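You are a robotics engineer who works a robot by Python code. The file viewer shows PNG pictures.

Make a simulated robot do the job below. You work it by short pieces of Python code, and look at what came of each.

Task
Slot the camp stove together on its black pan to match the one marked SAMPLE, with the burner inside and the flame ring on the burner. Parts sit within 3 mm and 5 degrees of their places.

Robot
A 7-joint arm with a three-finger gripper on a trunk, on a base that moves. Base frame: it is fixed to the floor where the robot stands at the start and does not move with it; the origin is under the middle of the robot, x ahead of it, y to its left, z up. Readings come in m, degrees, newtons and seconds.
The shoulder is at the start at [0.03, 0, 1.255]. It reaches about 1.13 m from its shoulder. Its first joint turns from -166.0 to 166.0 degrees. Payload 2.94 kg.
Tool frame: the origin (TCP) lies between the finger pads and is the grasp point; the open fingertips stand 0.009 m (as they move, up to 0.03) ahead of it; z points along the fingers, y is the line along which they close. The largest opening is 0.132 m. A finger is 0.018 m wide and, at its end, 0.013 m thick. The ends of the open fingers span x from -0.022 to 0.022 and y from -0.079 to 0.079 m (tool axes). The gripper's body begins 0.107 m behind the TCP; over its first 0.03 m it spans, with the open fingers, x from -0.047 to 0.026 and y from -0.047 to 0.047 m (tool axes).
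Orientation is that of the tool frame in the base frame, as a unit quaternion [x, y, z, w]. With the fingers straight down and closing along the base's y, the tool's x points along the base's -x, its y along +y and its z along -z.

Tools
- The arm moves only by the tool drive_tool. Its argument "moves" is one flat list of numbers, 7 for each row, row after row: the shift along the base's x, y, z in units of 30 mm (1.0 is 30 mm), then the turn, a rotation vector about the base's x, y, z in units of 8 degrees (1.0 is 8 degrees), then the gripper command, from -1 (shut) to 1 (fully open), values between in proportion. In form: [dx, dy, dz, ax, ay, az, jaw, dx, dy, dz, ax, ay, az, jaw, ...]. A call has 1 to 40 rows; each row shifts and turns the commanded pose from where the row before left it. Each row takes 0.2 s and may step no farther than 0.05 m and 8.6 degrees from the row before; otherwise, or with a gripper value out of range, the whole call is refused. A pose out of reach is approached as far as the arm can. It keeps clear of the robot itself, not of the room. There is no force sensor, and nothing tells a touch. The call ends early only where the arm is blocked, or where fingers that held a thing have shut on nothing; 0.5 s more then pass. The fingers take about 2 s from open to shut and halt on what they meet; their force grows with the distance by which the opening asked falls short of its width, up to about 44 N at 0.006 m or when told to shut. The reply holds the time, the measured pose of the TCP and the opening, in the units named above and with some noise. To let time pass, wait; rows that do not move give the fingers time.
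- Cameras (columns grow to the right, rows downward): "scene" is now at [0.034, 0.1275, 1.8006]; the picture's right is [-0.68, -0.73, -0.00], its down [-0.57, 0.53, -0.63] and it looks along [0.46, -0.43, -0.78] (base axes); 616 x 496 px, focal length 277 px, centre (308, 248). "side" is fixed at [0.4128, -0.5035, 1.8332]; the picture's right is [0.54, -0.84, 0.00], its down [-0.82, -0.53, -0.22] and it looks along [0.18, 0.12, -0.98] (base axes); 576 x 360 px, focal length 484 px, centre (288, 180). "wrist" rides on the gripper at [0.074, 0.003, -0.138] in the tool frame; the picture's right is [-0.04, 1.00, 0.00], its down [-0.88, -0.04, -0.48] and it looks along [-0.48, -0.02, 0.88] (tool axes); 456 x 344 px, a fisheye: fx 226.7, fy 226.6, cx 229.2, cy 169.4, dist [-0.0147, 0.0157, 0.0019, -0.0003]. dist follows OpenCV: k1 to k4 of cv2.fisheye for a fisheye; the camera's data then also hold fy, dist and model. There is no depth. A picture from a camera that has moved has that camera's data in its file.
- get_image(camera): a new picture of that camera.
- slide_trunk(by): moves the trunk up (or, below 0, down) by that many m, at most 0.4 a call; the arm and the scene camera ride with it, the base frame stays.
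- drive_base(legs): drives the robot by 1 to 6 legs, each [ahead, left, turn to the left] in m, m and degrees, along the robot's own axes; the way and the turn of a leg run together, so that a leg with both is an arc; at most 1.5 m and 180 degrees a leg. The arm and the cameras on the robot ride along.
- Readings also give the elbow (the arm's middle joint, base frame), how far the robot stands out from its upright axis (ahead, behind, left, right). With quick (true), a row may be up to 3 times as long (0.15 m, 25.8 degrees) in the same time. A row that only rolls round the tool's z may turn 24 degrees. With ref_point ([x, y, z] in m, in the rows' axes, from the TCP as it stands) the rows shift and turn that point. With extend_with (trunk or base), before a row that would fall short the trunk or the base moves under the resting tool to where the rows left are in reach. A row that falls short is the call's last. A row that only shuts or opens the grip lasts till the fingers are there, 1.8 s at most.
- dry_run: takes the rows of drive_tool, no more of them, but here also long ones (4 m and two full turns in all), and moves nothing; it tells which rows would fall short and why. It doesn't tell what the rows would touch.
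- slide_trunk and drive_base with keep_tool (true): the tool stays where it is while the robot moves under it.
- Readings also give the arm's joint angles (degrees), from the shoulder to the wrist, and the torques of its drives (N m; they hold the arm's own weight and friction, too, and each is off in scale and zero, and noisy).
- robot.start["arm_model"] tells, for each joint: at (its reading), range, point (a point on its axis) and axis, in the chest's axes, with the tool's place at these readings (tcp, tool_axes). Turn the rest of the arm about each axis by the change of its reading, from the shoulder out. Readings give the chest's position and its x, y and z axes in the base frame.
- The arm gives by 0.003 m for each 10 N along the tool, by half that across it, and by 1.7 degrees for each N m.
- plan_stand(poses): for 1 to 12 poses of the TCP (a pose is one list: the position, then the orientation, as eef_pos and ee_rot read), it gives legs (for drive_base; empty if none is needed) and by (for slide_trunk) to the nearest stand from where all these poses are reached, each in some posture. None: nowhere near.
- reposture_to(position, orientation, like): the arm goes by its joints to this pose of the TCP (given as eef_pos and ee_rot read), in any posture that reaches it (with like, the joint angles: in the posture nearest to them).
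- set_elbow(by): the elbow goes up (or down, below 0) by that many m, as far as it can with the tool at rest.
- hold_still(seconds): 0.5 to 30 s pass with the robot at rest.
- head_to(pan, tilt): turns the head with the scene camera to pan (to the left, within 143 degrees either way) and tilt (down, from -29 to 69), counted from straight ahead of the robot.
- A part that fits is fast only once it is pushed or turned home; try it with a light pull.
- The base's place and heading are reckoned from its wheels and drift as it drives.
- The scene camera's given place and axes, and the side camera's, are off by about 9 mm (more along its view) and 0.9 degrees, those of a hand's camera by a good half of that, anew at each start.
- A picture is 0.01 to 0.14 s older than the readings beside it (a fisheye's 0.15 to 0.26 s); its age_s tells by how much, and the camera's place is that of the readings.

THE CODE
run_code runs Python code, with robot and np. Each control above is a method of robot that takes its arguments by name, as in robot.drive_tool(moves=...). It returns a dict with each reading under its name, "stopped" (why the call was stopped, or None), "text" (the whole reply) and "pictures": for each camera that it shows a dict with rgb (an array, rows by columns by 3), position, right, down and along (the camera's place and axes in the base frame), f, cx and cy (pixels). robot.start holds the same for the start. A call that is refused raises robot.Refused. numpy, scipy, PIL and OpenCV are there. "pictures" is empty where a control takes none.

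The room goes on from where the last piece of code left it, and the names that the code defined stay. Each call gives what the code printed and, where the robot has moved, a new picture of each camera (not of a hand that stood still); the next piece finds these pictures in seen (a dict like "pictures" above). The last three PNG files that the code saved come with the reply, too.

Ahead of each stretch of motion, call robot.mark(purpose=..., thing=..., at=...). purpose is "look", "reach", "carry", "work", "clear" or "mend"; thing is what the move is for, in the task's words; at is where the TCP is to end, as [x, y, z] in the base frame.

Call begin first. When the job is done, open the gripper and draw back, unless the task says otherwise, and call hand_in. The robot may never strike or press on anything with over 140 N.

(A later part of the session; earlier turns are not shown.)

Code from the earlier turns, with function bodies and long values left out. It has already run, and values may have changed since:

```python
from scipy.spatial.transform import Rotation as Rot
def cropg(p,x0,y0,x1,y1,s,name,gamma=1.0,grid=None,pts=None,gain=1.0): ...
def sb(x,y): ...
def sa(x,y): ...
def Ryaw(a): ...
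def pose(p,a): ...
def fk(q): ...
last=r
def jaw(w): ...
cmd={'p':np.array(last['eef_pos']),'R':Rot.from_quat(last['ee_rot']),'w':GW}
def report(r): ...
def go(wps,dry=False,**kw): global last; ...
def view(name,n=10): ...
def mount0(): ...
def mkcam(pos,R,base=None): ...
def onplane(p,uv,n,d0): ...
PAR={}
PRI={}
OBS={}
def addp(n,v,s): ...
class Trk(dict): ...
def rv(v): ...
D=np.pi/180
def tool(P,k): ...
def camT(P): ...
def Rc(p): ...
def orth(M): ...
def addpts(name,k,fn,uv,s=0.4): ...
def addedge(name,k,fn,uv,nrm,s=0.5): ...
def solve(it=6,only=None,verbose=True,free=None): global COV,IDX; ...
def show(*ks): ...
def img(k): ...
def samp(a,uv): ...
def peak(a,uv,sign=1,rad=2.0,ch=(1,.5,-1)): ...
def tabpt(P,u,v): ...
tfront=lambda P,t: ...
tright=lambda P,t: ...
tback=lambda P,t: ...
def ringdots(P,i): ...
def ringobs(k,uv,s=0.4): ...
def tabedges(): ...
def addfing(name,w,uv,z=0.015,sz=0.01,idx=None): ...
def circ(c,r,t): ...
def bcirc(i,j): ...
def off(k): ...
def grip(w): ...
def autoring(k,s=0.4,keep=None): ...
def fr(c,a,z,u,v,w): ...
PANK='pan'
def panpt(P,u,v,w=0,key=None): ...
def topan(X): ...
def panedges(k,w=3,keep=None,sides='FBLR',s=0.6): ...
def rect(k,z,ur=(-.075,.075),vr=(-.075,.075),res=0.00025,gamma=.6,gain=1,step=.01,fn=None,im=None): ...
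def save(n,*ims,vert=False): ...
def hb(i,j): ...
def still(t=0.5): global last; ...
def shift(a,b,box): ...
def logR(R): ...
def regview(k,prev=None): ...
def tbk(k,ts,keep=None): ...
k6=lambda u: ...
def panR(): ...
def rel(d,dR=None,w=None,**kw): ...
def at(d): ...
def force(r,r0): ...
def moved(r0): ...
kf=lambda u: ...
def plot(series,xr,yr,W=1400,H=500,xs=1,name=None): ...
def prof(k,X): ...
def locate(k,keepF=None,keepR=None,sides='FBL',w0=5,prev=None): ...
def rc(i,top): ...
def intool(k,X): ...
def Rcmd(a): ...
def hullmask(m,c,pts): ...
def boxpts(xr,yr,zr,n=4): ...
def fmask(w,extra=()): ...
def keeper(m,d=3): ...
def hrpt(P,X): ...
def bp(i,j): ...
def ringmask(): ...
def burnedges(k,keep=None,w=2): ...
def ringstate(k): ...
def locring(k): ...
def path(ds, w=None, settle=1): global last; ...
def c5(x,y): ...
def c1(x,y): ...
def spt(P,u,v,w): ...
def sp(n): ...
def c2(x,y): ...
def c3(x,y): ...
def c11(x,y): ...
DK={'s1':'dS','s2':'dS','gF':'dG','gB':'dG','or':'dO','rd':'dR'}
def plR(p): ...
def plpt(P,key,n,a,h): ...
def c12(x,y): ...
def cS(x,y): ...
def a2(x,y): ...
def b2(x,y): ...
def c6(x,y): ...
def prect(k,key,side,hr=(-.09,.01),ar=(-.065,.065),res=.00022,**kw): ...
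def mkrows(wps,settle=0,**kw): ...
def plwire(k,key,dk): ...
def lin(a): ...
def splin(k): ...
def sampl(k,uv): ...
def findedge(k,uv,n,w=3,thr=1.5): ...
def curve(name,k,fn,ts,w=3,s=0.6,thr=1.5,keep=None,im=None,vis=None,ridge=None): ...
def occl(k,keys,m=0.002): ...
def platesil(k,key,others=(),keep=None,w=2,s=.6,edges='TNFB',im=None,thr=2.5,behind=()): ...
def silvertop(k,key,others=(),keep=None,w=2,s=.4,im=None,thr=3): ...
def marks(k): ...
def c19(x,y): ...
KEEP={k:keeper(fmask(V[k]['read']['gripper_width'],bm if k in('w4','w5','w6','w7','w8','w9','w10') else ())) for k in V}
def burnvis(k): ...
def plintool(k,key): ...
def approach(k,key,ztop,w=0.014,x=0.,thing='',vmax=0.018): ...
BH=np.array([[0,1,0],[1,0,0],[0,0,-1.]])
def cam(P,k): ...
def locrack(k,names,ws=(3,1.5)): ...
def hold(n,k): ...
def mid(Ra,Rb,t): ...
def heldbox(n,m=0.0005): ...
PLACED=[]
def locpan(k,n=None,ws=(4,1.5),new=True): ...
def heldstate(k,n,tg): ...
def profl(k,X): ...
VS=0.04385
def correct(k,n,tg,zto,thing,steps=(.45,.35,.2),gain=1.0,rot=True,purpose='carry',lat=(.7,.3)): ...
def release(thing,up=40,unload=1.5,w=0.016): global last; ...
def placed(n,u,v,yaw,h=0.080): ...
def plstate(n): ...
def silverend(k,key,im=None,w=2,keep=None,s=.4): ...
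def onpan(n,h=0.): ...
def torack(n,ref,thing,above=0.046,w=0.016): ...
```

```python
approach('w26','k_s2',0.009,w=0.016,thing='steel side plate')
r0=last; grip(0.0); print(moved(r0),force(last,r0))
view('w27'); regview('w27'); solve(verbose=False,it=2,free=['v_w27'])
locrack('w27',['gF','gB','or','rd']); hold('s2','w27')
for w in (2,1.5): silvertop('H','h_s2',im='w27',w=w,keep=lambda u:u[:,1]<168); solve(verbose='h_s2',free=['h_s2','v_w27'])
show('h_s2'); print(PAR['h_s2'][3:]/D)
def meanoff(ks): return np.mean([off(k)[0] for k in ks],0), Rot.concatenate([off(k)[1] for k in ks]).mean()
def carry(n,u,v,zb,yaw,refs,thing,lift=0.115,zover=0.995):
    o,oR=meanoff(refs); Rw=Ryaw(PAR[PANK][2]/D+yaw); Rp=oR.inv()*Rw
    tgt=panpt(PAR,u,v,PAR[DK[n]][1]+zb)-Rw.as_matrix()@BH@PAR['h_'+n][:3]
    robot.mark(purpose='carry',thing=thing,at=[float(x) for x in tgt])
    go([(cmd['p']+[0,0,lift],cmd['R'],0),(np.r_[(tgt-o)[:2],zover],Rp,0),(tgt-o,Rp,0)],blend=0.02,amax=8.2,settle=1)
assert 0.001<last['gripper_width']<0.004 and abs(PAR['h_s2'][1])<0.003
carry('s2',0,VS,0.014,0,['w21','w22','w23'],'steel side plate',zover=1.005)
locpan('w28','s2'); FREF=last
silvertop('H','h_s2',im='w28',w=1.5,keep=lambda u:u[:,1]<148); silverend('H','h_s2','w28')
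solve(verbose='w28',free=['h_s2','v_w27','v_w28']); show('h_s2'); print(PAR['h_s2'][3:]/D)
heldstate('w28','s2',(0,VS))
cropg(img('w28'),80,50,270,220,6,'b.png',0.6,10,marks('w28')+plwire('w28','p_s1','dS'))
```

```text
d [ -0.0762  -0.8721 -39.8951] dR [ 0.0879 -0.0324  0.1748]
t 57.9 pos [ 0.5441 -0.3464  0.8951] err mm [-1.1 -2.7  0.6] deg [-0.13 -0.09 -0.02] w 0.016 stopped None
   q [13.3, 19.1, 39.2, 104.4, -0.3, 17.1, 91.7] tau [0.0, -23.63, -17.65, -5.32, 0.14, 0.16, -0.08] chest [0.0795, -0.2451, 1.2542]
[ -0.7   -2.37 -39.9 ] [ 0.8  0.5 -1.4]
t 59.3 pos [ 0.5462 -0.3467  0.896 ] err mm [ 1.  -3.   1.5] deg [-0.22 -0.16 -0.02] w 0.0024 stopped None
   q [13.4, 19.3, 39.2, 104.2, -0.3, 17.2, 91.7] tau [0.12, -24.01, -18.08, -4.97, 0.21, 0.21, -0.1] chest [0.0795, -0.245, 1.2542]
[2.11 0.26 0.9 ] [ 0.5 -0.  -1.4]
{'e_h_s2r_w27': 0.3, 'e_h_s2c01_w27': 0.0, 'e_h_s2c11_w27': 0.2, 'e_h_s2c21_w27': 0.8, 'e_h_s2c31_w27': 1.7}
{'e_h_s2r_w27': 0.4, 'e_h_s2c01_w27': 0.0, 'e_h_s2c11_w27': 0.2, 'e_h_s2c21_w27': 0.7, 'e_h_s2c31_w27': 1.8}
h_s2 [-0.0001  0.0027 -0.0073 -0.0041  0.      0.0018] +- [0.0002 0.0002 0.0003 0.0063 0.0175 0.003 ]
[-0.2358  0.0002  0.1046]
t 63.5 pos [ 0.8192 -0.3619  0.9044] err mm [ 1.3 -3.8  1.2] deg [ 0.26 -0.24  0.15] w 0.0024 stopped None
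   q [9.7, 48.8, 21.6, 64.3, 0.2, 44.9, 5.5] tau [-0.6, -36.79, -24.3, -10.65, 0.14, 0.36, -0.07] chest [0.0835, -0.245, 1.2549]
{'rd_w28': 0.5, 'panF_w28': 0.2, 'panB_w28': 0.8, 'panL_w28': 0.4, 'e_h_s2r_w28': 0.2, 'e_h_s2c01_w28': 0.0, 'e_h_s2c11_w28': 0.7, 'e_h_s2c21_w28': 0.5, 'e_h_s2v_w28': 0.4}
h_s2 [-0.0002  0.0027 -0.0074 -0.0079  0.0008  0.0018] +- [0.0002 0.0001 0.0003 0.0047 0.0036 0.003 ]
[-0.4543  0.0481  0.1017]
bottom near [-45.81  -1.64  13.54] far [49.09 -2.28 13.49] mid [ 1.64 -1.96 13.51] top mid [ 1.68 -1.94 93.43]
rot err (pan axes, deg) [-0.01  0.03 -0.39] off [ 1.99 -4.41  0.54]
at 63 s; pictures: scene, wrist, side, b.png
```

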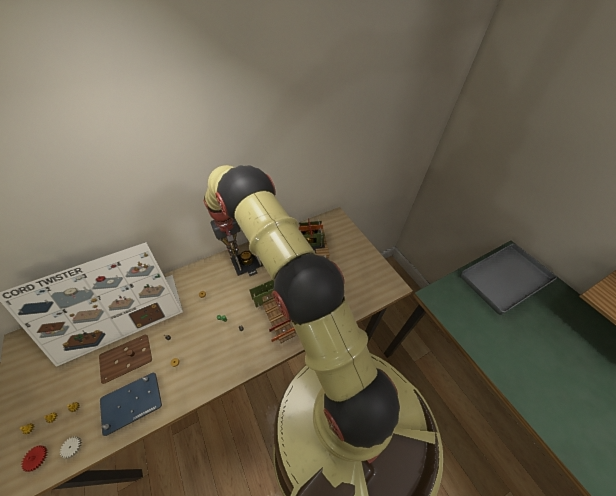

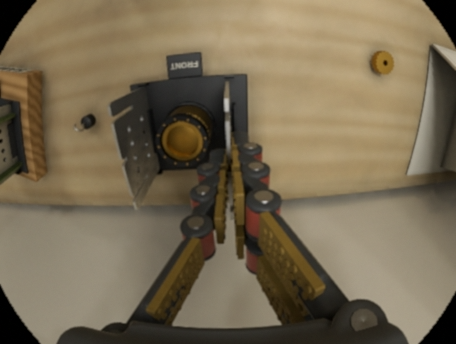

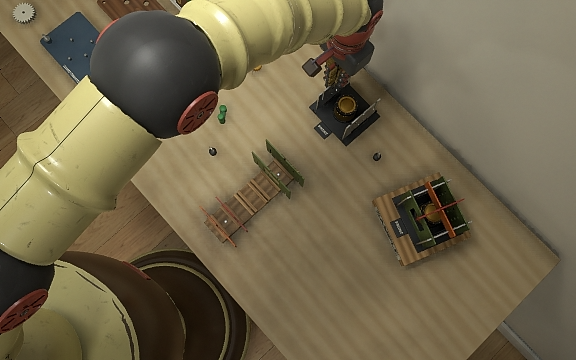

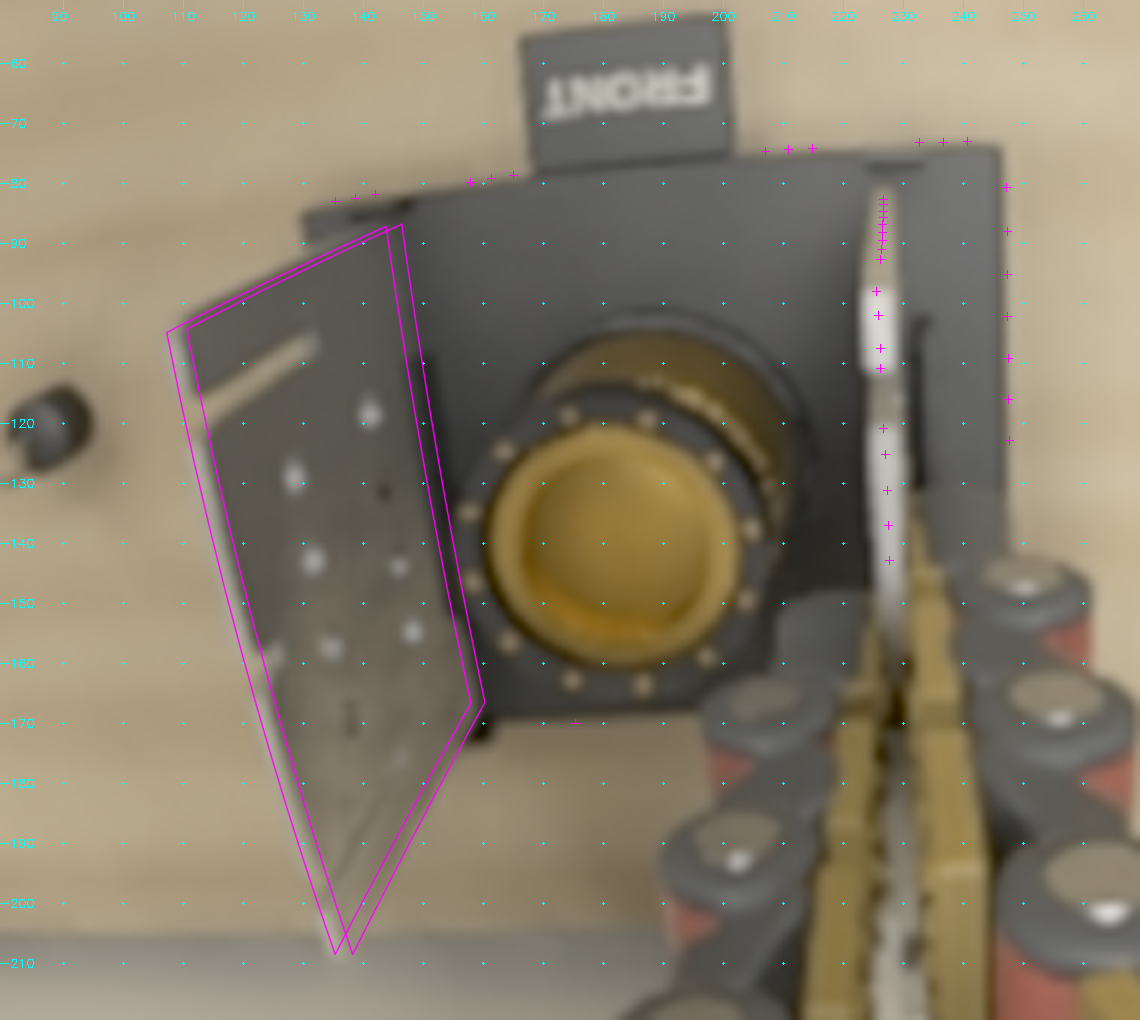

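```python
_locpan=locpan
def locpan(k,n=None,ws=(4,1.5),new=True,use=True):
    _locpan(k,n,ws,new)
    if use:
        for key in PLACED:
            if key[2]=='s': silvertop(k,key,PLACED,KEEP[k],w=1.5,s=.6)
        solve(verbose=False,free=['v_'+k])
locpan('w28','s2',new=False)
correct('w28','s2',(0,VS),8.0,'steel side plate',steps=(.3,.4,.3),gain=0.8,lat=(.8,.2))
locpan('w29','s2'); heldstate('w29','s2',(0,VS))
cropg(img('w29'),80,50,270,220,6,'b.png',0.6,10,marks('w29'))
```

```text
bottom near [-45.69  -1.43  12.02] far [49.22 -2.03 12.03] mid [ 1.77 -1.73 12.03] top mid [ 1.76 -1.63 91.95]
rot err (pan axes, deg) [-0.07 -0.   -0.37] off [ 2.07 -4.09 -0.94]
cmd [-1.41  1.29 -4.03] [0.07 0.   0.37]
t 64.4 pos [ 0.8179 -0.3599  0.9001] err mm [ 1.1 -3.4  0.9] deg [ 0.09 -0.09  0.25] w 0.0024 stopped None
   q [9.5, 49.1, 21.7, 64.2, 0.2, 44.6, 5.2] tau [0.16, -37.99, -24.19, -10.04, 0.28, 0.26, -0.16] chest [0.0837, -0.2449, 1.2549]
moved [-1.78  1.59 -4.3 ] F [ 0.5  0.3 -0.7]
bottom near [-47.42   0.62   8.91] far [47.49  0.69  8.76] mid [0.03 0.66 8.84] top mid [ 0.17  0.78 88.76]
rot err (pan axes, deg) [-0.09  0.09  0.04] off [ 1.9  -2.95 -0.11]
at 64 s; pictures: scene, wrist, side, b.png
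```

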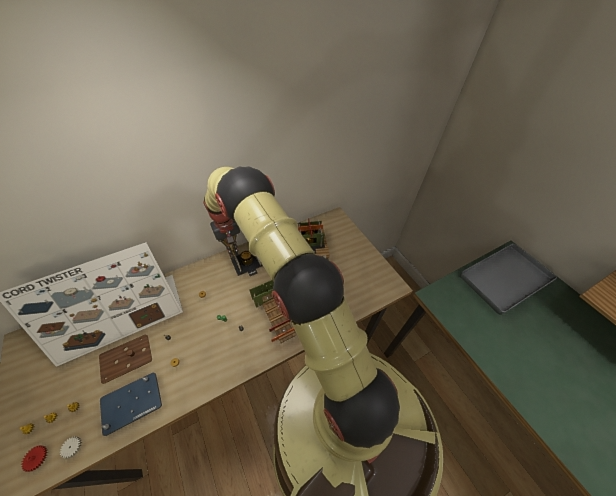

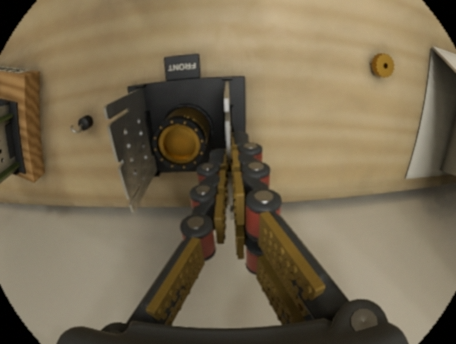

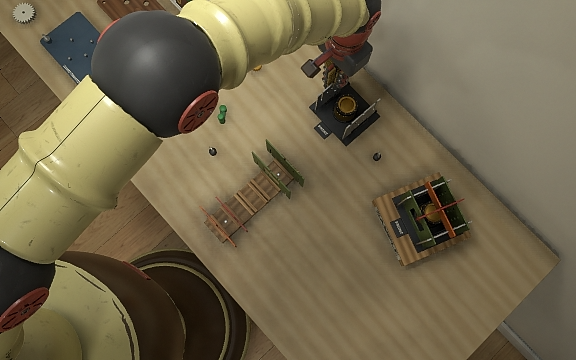

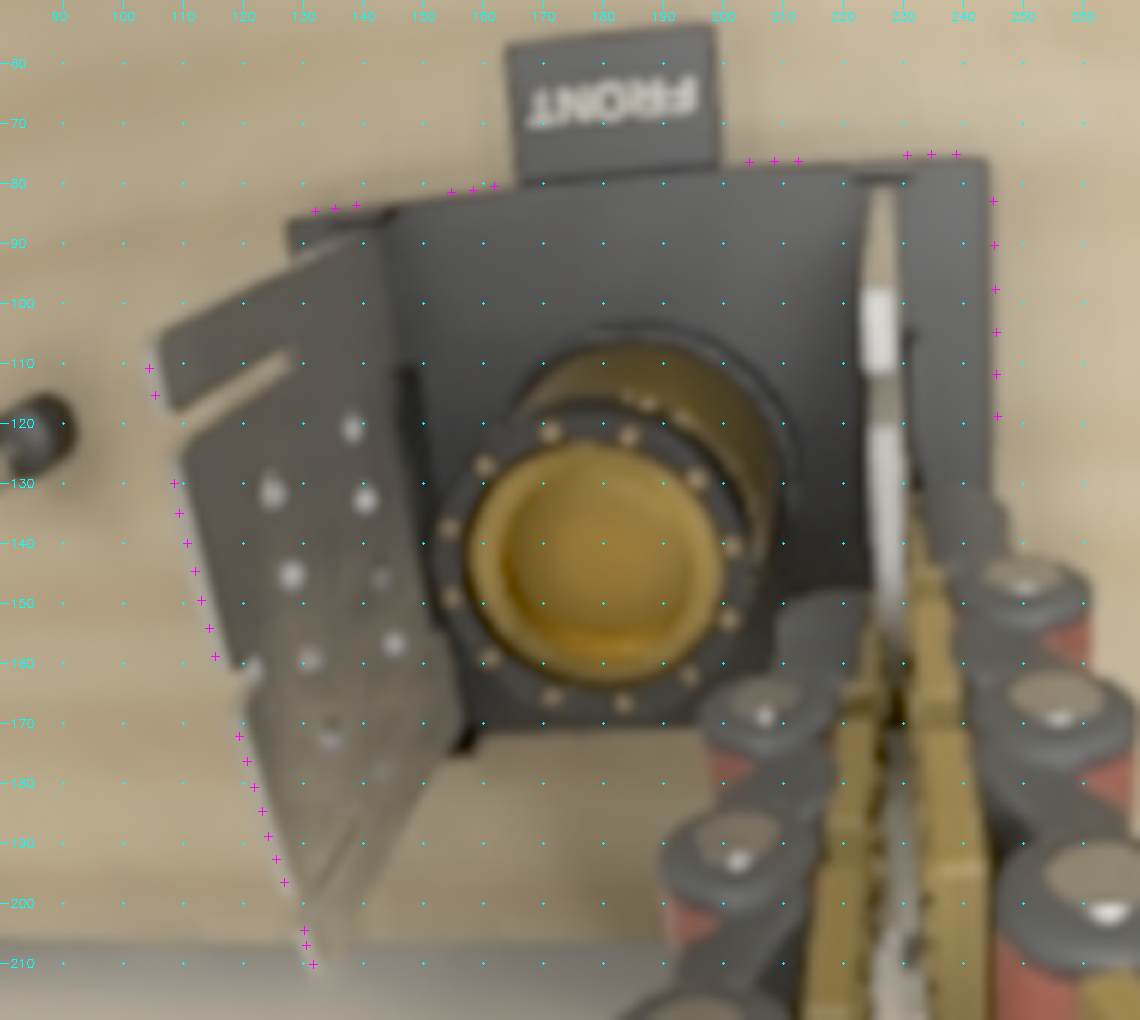

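```python
robot.mark(purpose='work',thing='steel side plate',at=at([-.2,-.45,-11]))
path([[-.2,-.45,-2],[0,0,-3.5],[0,0,-3.5],[0,0,-2]])
locpan('w30','s2'); heldstate('w30','s2',(0,VS))
print(shift(img('w29'),img('w30'),(220,94,232,128)))
cropg(img('w30'),80,50,270,220,6,'b.png',0.6,10,marks('w30'))
```

```text
t 65.4 pos [ 0.818  -0.3603  0.8912] err mm [ 1.5 -3.4  3. ] deg [ 0.18 -0.33  0.25] w 0.0024 stopped None
   q [9.5, 49.7, 22.0, 63.9, 0.1, 43.8, 5.2] tau [-0.74, -33.99, -21.49, -7.96, 0.23, 0.83, -0.08] chest [0.0833, -0.2449, 1.255]
moved [ 0.2  -0.36 -8.9 ] F [ 2.3 -0.1  3.3]
bottom near [-47.63  -0.09  -0.89] far [47.27  0.03 -0.81] mid [-0.18 -0.03 -0.85] top mid [-0.24  0.1  79.07]
rot err (pan axes, deg) [-0.09 -0.04  0.07] off [ 1.67 -3.18  1.21]
[-0.019   0.0439]
at 65 s; pictures: scene, wrist, side, b.png
```

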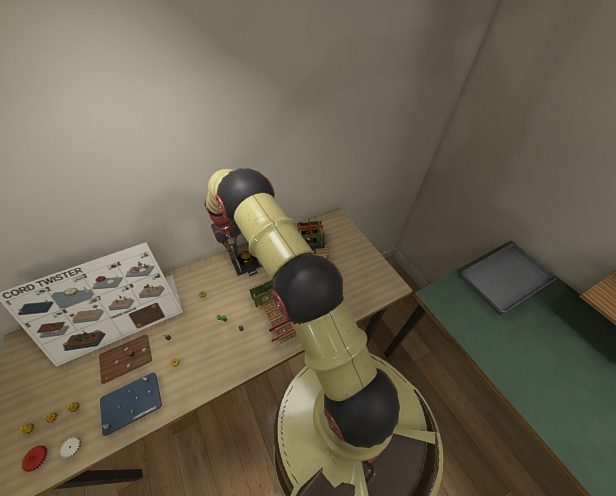

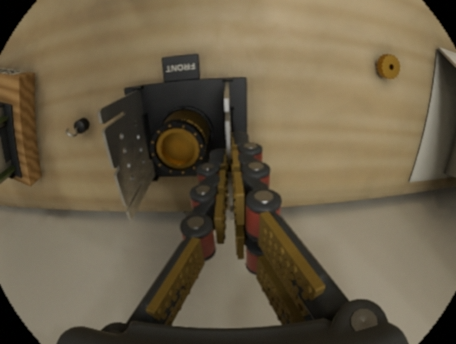

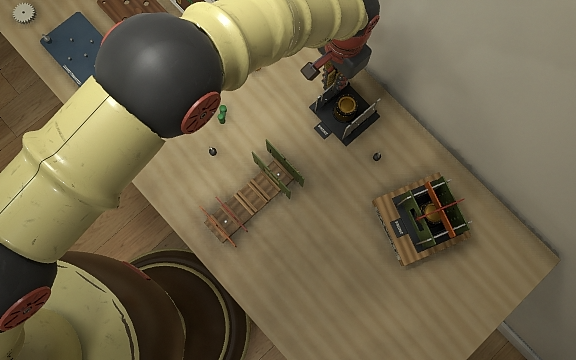

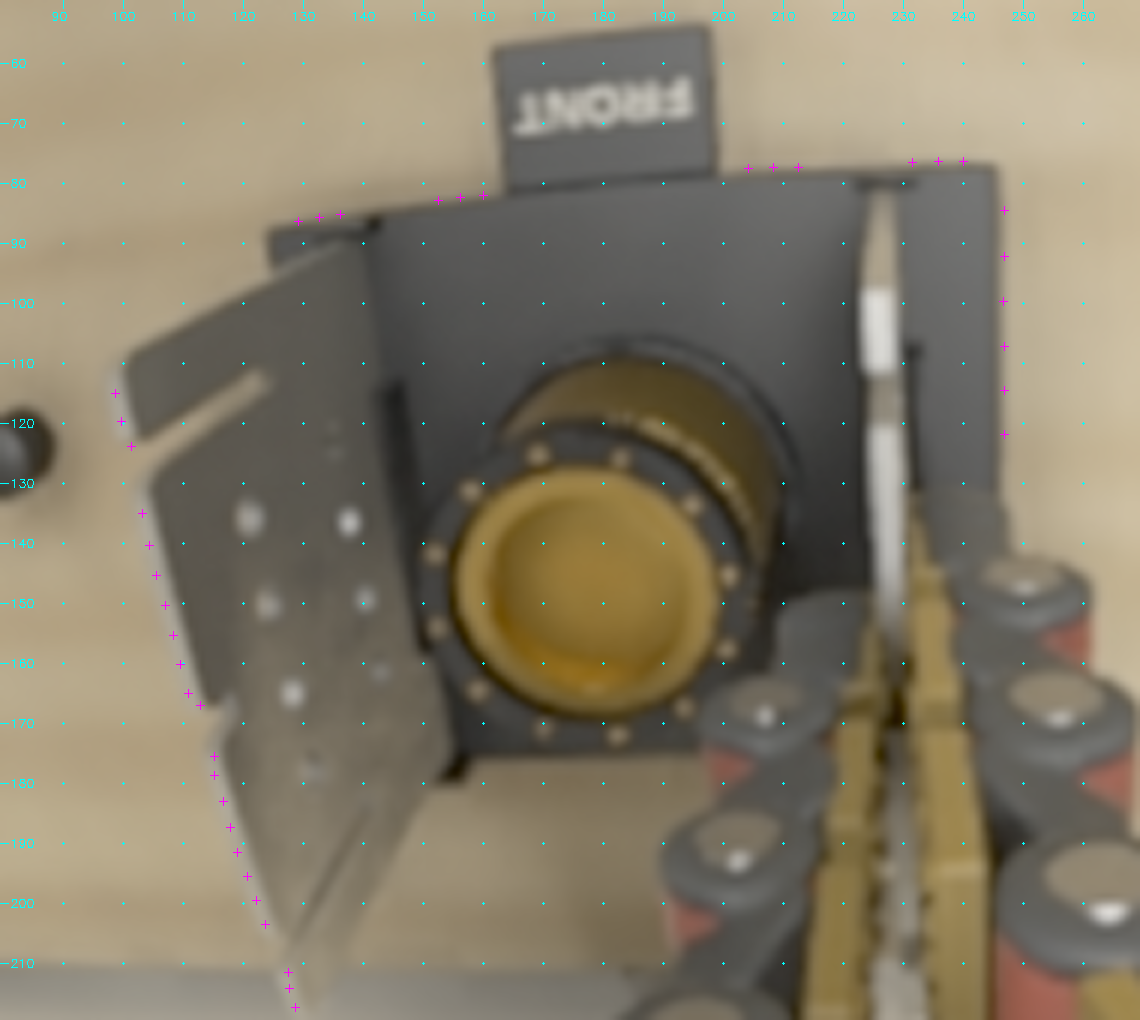

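```python
release('steel side plate',unload=1.0)
locpan('w31'); placed('s2',0,VS,90); onpan('s2')
silvertop('w31','p_s2',keep=lambda u:u[:,1]<146); silverend('w31','p_s2'); locpan('w31',new=False)
def seated(n,k,h=0.):
    def f(P):
        p,R=tool(P,k); return np.array([((p+R@BH@plpt(P,'h_'+n,0,0,-P[DK[n]][1]))[2]-P['table'][2]-P['pdim'][2]-h)/.0002])
    OBS['seat_'+n]=f
seated('s1','w24'); seated('s2','w30')
solve(verbose=False,it=3); plstate('s1'); plstate('s2')
cropg(img('w31'),90,50,270,210,6,'a.png',0.6,10,marks('w31'))
assert abs(topan(PAR['p_s2'][:3])[1]-VS)<0.002
torack('gB','w26','green back plate')
view('w32'); regview('w32'); solve(verbose=False,it=2,free=['v_w32'])
locrack('w32',['gF','gB','or','rd']); locpan('w32',new=False,ws=(2,),use=False); solve(verbose='w32',it=3)
plintool('w32','k_gB'); print(off('w32')[0]*1000)
cropg(img('w32'),60,60,456,240,4.5,'b.png',0.7,10,marks('w32'))
```

```text
t 67.3 pos [ 0.8176 -0.3605  0.93  ] err mm [ 1.1 -3.6  0.8] deg [0.46 0.09 0.25] w 0.0156 stopped None
   q [9.6, 46.8, 21.1, 65.0, 0.5, 47.0, 4.9] tau [-0.14, -36.58, -24.53, -10.69, 0.25, 0.37, -0.12] chest [0.0834, -0.2449, 1.2549]
s1 top [-47.14 -44.32  80.11] [  0.31 -44.25  80.1 ] [ 47.75 -44.18  80.08] bottom mid [  0.28 -44.02   0.07]
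s2 top [-47.87  43.86  80.02] [-0.43 44.08 80.02] [47.02 44.29 80.02] bottom mid [-0.42 43.66 -0.  ]
t 70.5 pos [ 0.6204 -0.3652  0.9341] err mm [ 1.2 -2.9  2.8] deg [ 0.08 -0.37  0.16] w 0.0156 stopped None
   q [13.5, 22.2, 34.6, 95.3, 0.3, 27.6, 90.5] tau [-0.41, -26.81, -19.91, -6.88, 0.13, 0.32, -0.11] chest [0.0793, -0.2436, 1.254]
{'rd_w32': 0.5, 'tf_w32': 0.4, 'e_k_gFT-1_w32': 0.4, 'e_k_gFN-1_w32': 0.2, 'e_k_gFB1_w32': 0.6, 'e_k_gBT-1_w32': 0.6, 'e_k_gBN-1_w32': 0.3, 'e_k_gBF1_w32': 0.3, 'e_k_gBB1_w32': 1.2, 'e_k_orT-1_w32': 0.4, 'e_k_orN-1_w32': 0.1, 'e_k_orF1_w32': 0.2, 'e_k_orB1_w32': 1.3, 'e_k_rdT-1_w32': 0.6, 'e_k_rdN-1_w32': 0.2, 'e_k_rdF1_w32': 0.2, 'e_k_rdB1_w32': 0.8, 'panF_w32': 0.4, 'panB_w32': 0.3, 'panL_w32': 0.2, 'panR_w32': 0.2}
k_gB in tool [ 1.8306 -2.0654 44.6536] along [57.2958  0.0011  0.0459] up [  0.0459   0.3133 -57.2949]
[ 2.2855 -3.2311  1.2488]
at 70 s; pictures: scene, wrist, side, a.png, b.png
```

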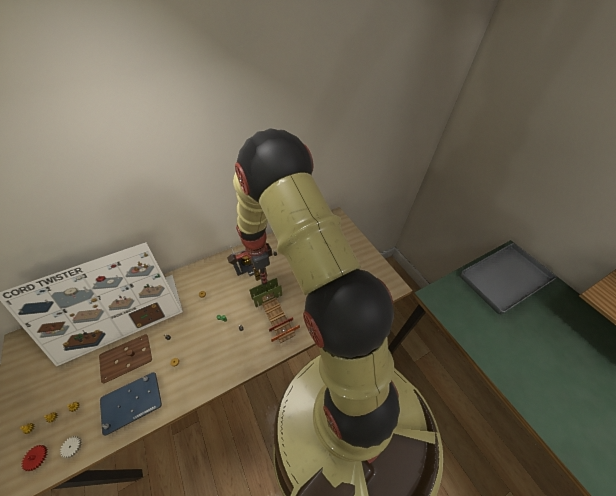

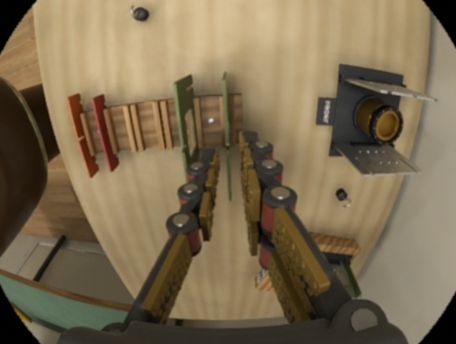

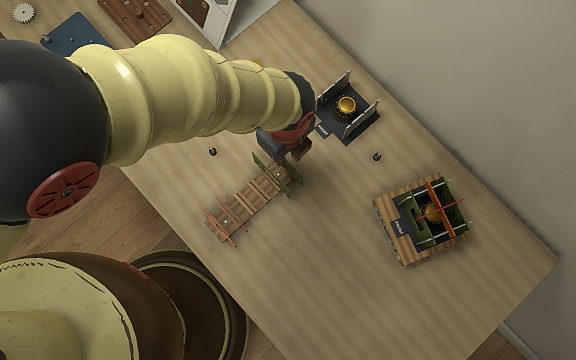

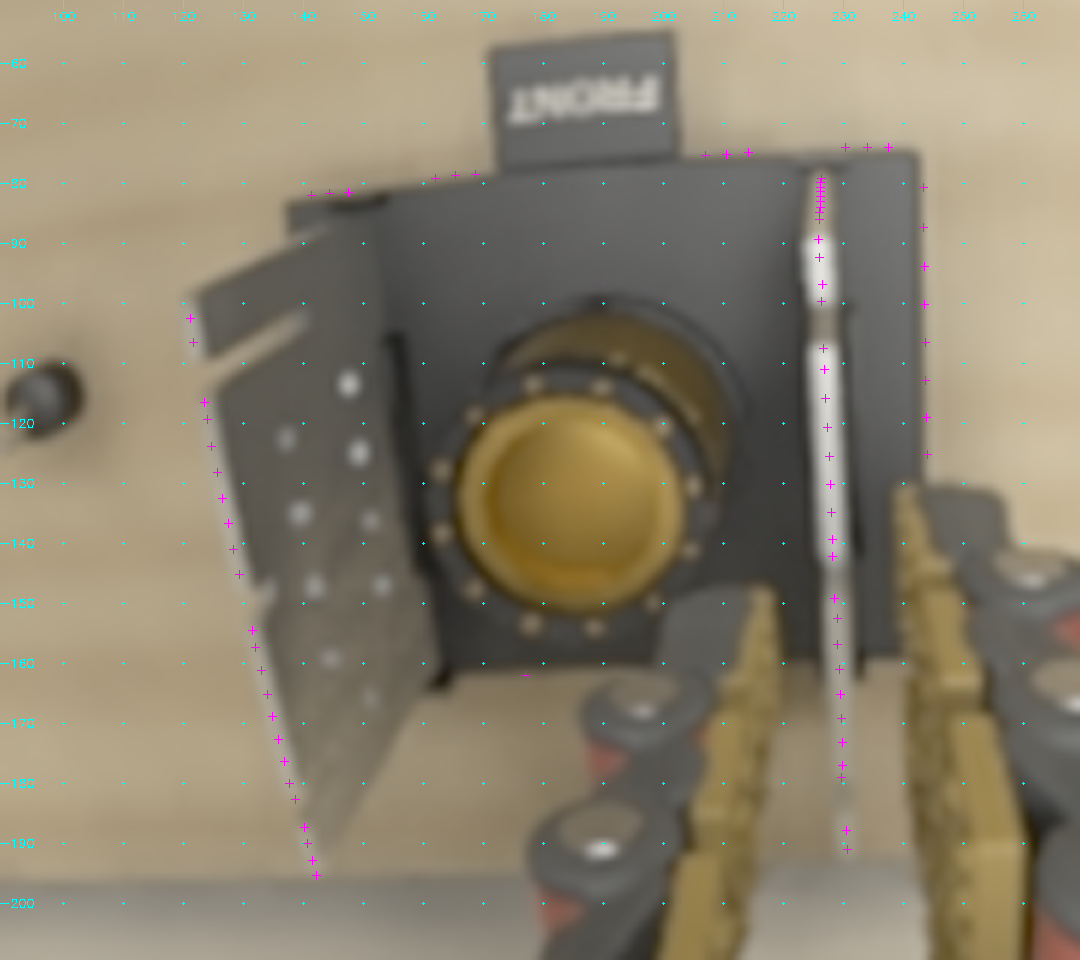

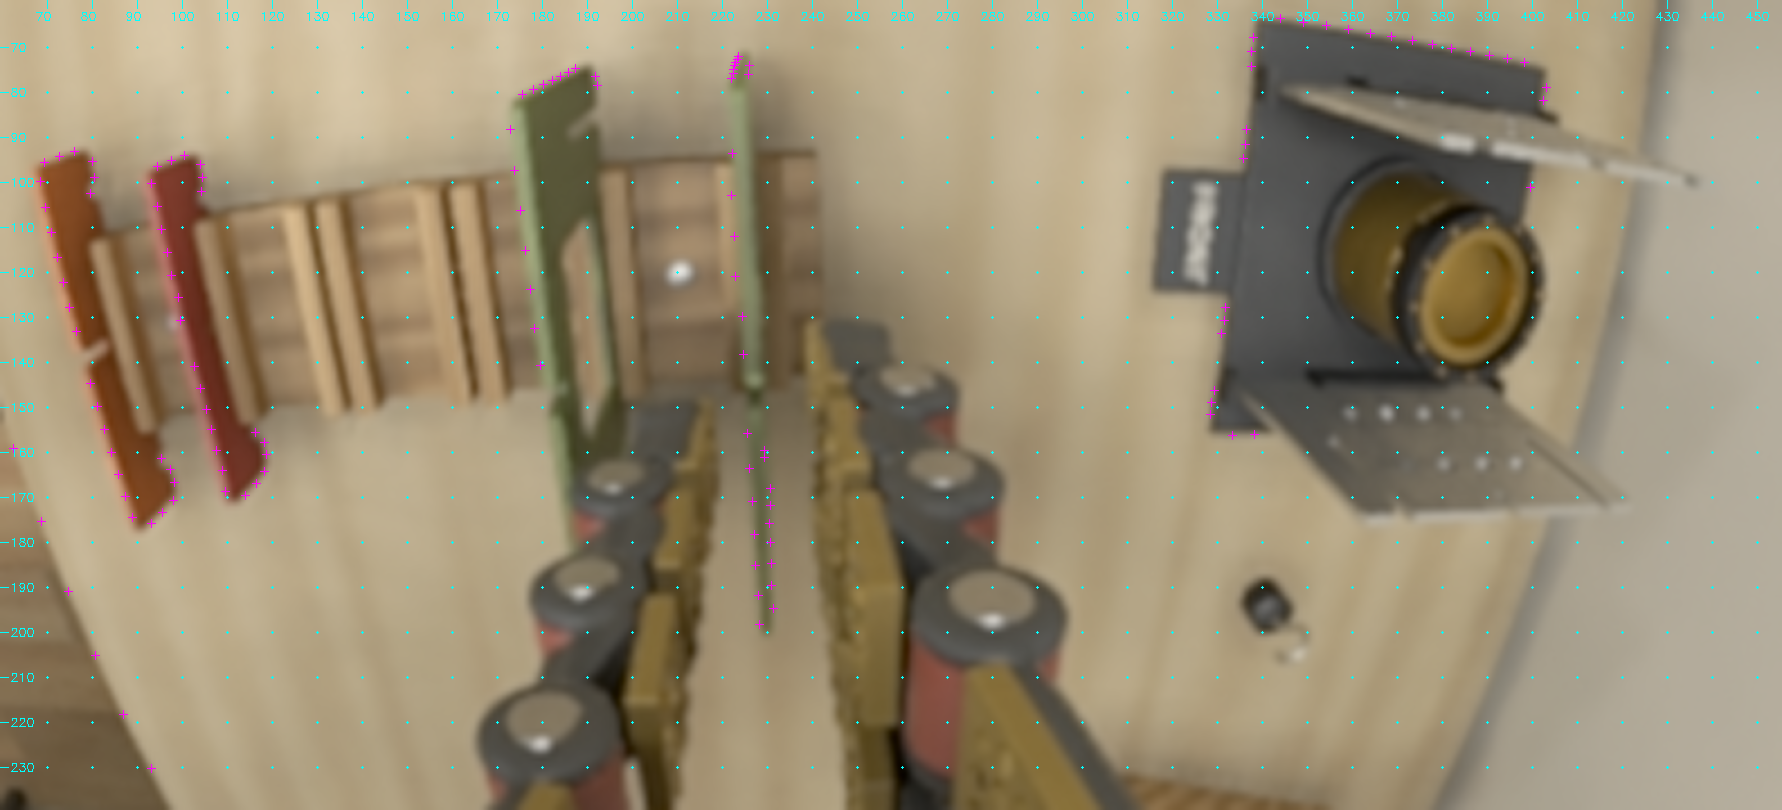

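```python
approach('w32','k_gB',0.009,w=0.016,thing='green back plate')
r0=last; grip(0.0); print(moved(r0),force(last,r0))
view('w33'); regview('w33'); solve(verbose=False,it=2,free=['v_w33'])
locrack('w33',['gF','or','rd']); locpan('w33',new=False,ws=(2,),use=False); hold('gB','w33'); solve(verbose=False,free=['h_gB']); show('h_gB')
save('b.png',cropg(img('w33'),205,60,255,235,6.5,None,0.7,10),cropg(img('w33'),205,60,255,235,6.5,None,0.7,10,plwire('H','h_gB','dG')))
```

```text
d [ -1.5348   2.3374 -35.6507] dR [-0.0901  0.0295 -0.001 ]
t 71.4 pos [ 0.6196 -0.3626  0.895 ] err mm [ 2.  -2.7 -0.7] deg [ 0.1  -0.31  0.41] w 0.0156 stopped None
   q [13.3, 25.6, 36.2, 93.8, 0.3, 24.2, 90.7] tau [-0.15, -27.54, -19.5, -6.55, 0.29, 0.14, -0.13] chest [0.0797, -0.2437, 1.254]
[ -1.45   2.3  -39.1 ] [ 0.1 -0.1 -0. ]
t 72.8 pos [ 0.619  -0.3636  0.8953] err mm [ 1.4 -3.7 -0.4] deg [ 0.1  -0.31  0.41] w 0.0025 stopped None
   q [13.4, 25.7, 36.2, 93.7, 0.3, 24.1, 90.6] tau [-0.31, -27.69, -19.02, -6.15, 0.25, 0.27, -0.16] chest [0.0795, -0.2437, 1.254]
[-0.32 -1.12  0.3 ] [ 0.7 -0.1 -0.2]
h_gB [ 0.      0.0003 -0.0074 -0.      0.      0.0002] +- [0.001  0.0005 0.0003 0.0175 0.0175 0.0026]
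at 73 s; pictures: scene, wrist, side, b.png
```

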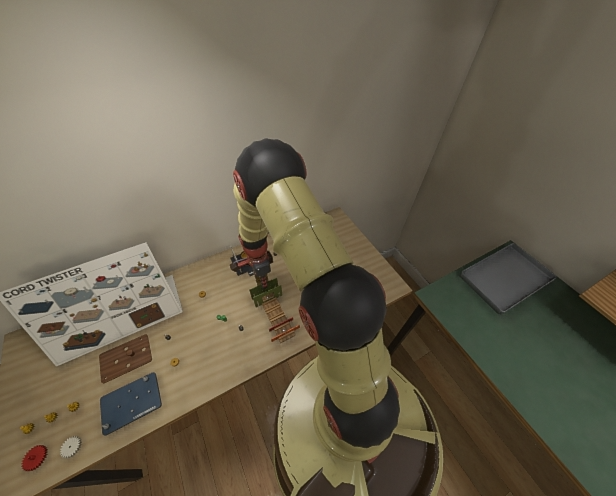

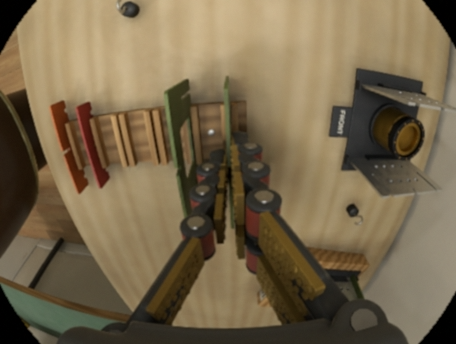

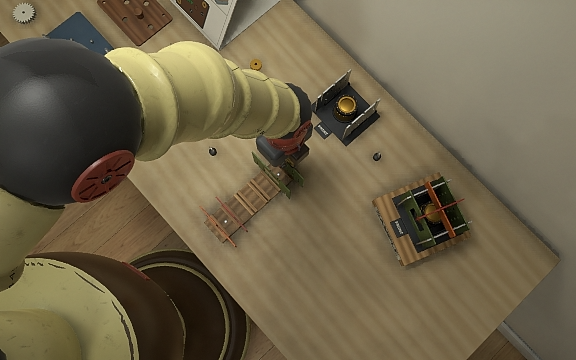

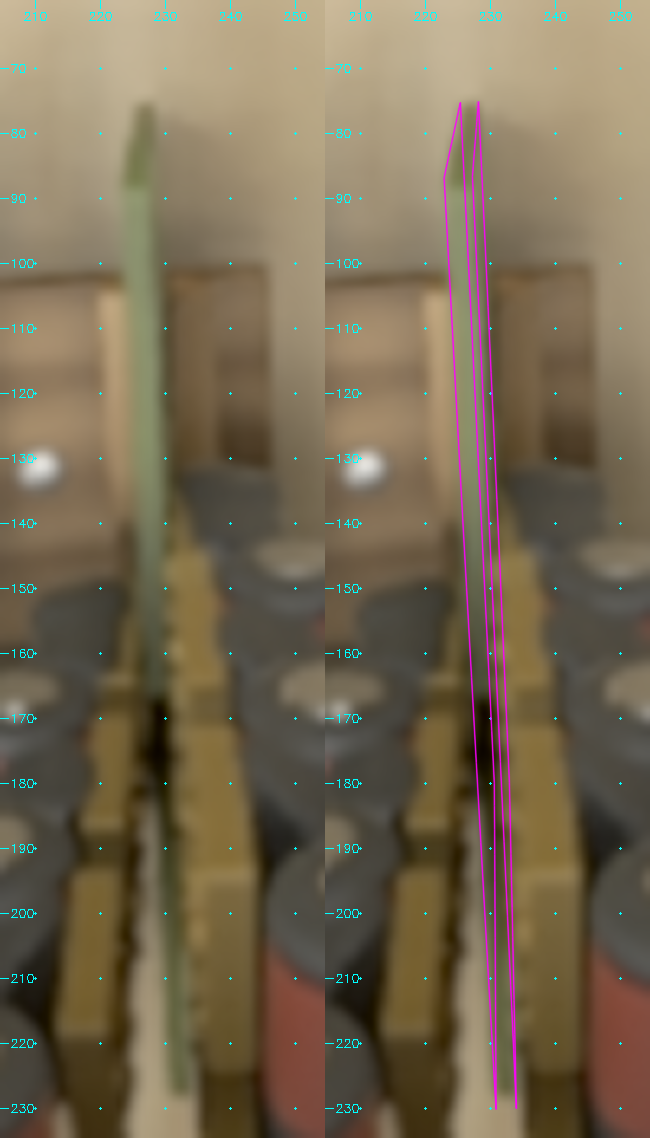

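```python
CH=0.0014
def colourheld(n,im,w=2,far=True,vert=True,sg=-1):
    key='h_'+n; dk=DK[n]; L,H,t=PAR[dk]
    if vert: curve(f'e_{key}v_{im}','H',lambda P,t:plpt(P,key,0,P[dk][0],-t*P[dk][1]),np.linspace(.15,.75,7 if H>.05 else 2),w=w,s=.4,im=im,ridge=(.0015,(0,sg,sg)),thr=3)
    curve(f'e_{key}b_{im}','H',lambda P,t:plpt(P,key,t,P[dk][0],-P[dk][1]+CH),[0.],w=w,s=.3,im=im)
    curve(f'e_{key}t_{im}','H',lambda P,t:plpt(P,key,t,P[dk][0]-CH,0),[0.],w=w,s=.5,im=im)
    if far: curve(f'e_{key}f_{im}','H',lambda P,t:plpt(P,key,t,-P[dk][0]+CH,0),[0.],w=w,s=.5,im=im)
    curve(f'e_{key}l_{im}','H',lambda P,t:plpt(P,key,-P[dk][2],t*P[dk][0],0),np.linspace(-.93,.93,24),w=w,s=.6,im=im,keep=lambda u:(u[:,1]<145)|(u[:,1]>192),thr=3)
for w in (2,1.5): colourheld('gB','w33',w); solve(verbose='h_gB',free=['h_gB','v_w33'])
show('h_gB'); print(PAR['h_gB'][3:]/D)
def slotpts(sg): 
    X=[topan(plpt(PAR,'p_'+n,0,-sg*PAR['slS'][0],0)) for n in('s1','s2')]; print('slots',np.array(X)*1000); return np.mean(X,0)[:2]
tg=slotpts(1)
carry('gB',*tg,0.089,-90,['w6','w7','w11'],'green back plate',lift=0.11,zover=1.0)
locpan('w34','gB'); FREF=last
heldstate('w34','gB',tg)
cropg(img('w34'),125,50,275,200,7,'b.png',0.6,10,marks('w34'))
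cropg(img('w34'),195,60,255,130,14,'a.png',0.7,10)
```

```text
{'e_h_gBv_w33': 0.4, 'e_h_gBb_w33': 0.4, 'e_h_gBt_w33': 0.5, 'e_h_gBf_w33': 0.5, 'e_h_gBl_w33': 0.7}
{'e_h_gBv_w33': 0.4, 'e_h_gBb_w33': 0.2, 'e_h_gBt_w33': 0.5, 'e_h_gBf_w33': 0.5, 'e_h_gBl_w33': 0.7}
h_gB [-0.0002  0.0005 -0.0075 -0.0026 -0.0086 -0.0001] +- [0.0001 0.0002 0.0003 0.0025 0.0048 0.0025]
[-0.1516 -0.4901 -0.0077]
slots [[ 36.2199 -44.202   80.1509]
 [ 35.4818  44.2375  80.0773]]
t 76.4 pos [ 0.8395 -0.4136  0.9805] err mm [ 0.7 -4.7  1.4] deg [ 0.21 -0.25  0.24] w 0.0025 stopped None
   q [13.3, 48.6, 15.8, 61.3, 0.4, 54.0, 91.8] tau [-0.72, -38.2, -25.37, -11.49, 0.23, 0.27, -0.12] chest [0.0827, -0.2452, 1.2539]
bottom near [ 2.91 56.46 88.58] far [  2.82 -57.4   88.49] mid [ 2.87 -0.47 88.53] top mid [  2.27  -0.53 168.43]
rot err (pan axes, deg) [ 0.04 -0.42 -0.05] off [ 2.37 -3.89 -0.26]
at 76 s; pictures: scene, wrist, side, b.png, a.png
```

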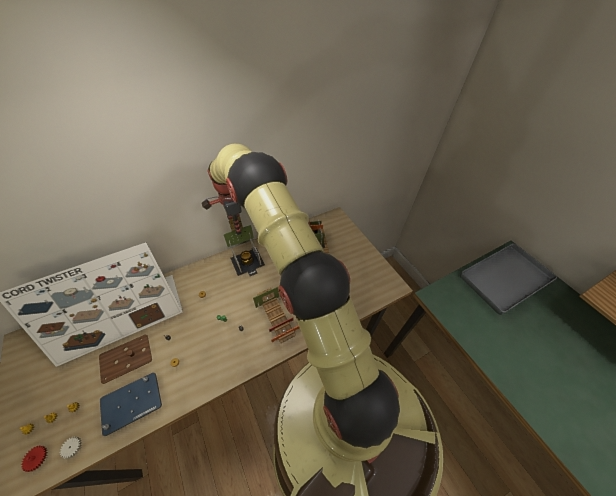

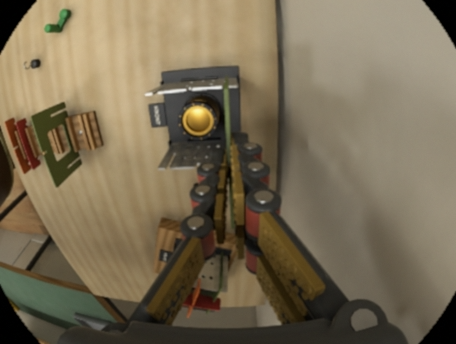

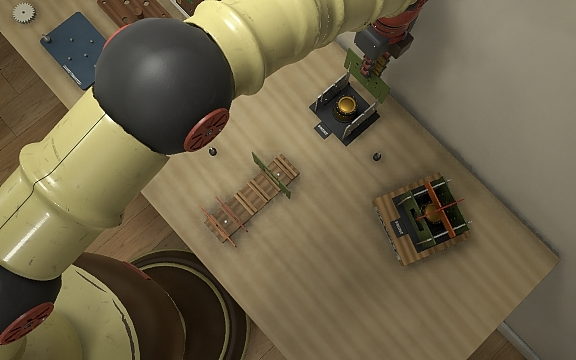

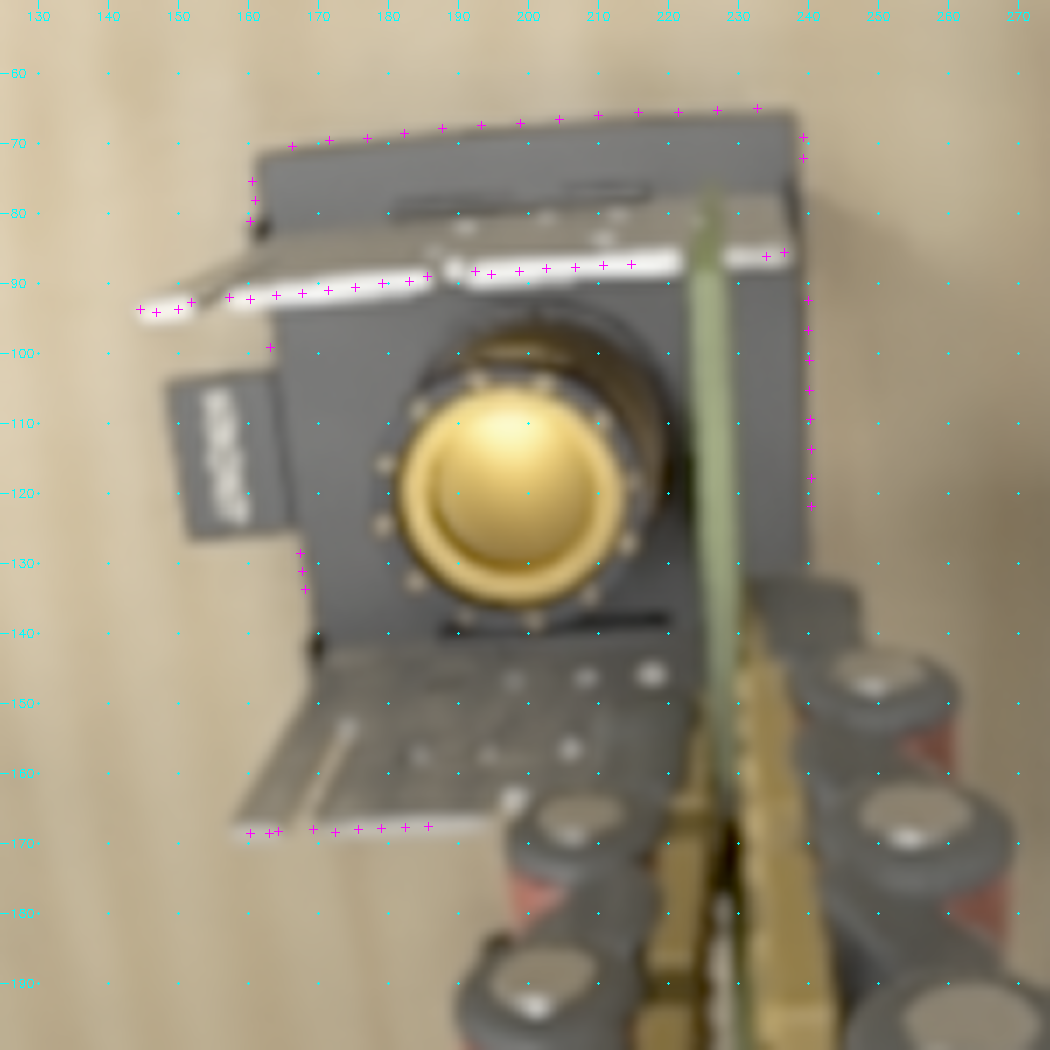

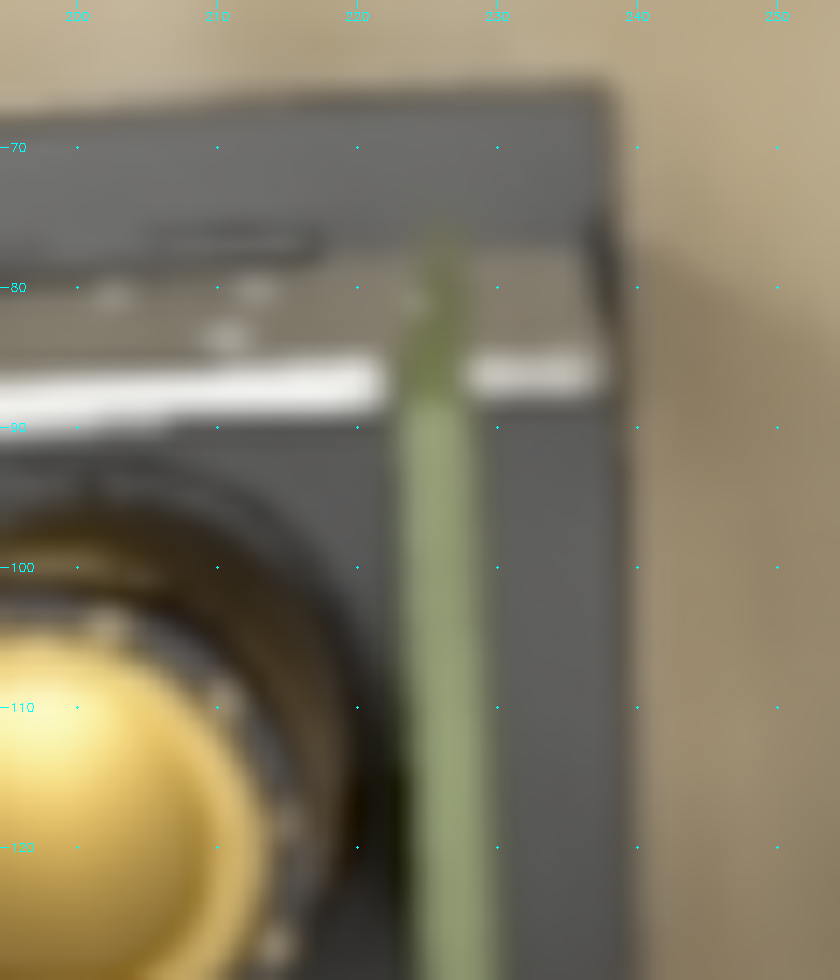

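```python
def freehang(n,im,old,ch):
    key='h_'+n; dk=DK[n]; L,H,t=PAR[dk]
    for s in 'vl': OBS.pop(f'e_{key}{s}_{old}',None)
    PRI[key][0][[0,3,4]]=[-.00015,-.15*D,.05*D]; PRI[key][1][[0,3,4]]=[.0002,.15*D,.15*D]
    curve(f'e_{key}v_{im}','H',lambda P,t:plpt(P,key,0,P[dk][0],-t*P[dk][1]),np.linspace(.15,.8,7 if H>.05 else 2),w=1.5,s=.5,im=im,ridge=(.0015,ch),thr=.5)
    curve(f'e_{key}r_{im}','H',lambda P,t:plpt(P,key,0,t*P[dk][0],0),np.linspace(.1,.9,12),w=1.5,s=.5,im=im,ridge=(.0015,ch),thr=1,keep=lambda u:u[:,1]<132)
    solve(verbose=key,free=[key]); show(key); print(PAR[key][3:]/D)
freehang('gB','w34','w33',(-.3,1,-.7))
correct('w34','gB',tg,80.5,'green back plate',steps=(.35,.4,.25),gain=0.85,lat=(.8,.2))
locpan('w35','gB'); heldstate('w35','gB',tg)
cropg(img('w35'),195,60,255,130,14,'a.png',0.7,10)
```

```text
{'e_h_gBb_w33': 0.5, 'e_h_gBt_w33': 0.2, 'e_h_gBf_w33': 0.4, 'e_h_gBv_w34': 0.4, 'e_h_gBr_w34': 0.4}
h_gB [-0.0001  0.0006 -0.0075 -0.0028  0.002  -0.0003] +- [0.0001 0.0002 0.0003 0.0023 0.0023 0.0023]
[-0.1605  0.1161 -0.0159]
bottom near [ 2.18 56.53 88.57] far [  2.07 -57.34  88.49] mid [ 2.12 -0.41 88.53] top mid [  2.38  -0.46 168.43]
rot err (pan axes, deg) [ 0.04  0.18 -0.05] off [ 2.37 -3.89 -0.26]
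cmd [-2.08  0.4  -8.03] [-0.04 -0.18  0.05]
t 77.3 pos [ 0.8367 -0.4105  0.9723] err mm [-0.2 -2.6  1.3] deg [-0.14 -0.27  0.19] w 0.0025 stopped None
   q [13.1, 48.4, 16.5, 62.1, 0.1, 52.5, 92.1] tau [-0.29, -38.98, -24.94, -11.11, 0.29, 0.18, -0.17] chest [0.0827, -0.2451, 1.2539]
moved [-3.52  2.26 -8.2 ] F [ 0.2  0.2 -0.1]
bottom near [-0.63 57.8  81.44] far [ -0.81 -56.06  81.74] mid [-0.72  0.87 81.59] top mid [ -0.81   1.08 161.49]
rot err (pan axes, deg) [-0.15 -0.06 -0.09] off [ 1.24 -2.73  0.83]
at 77 s; pictures: scene, wrist, side, a.png
```

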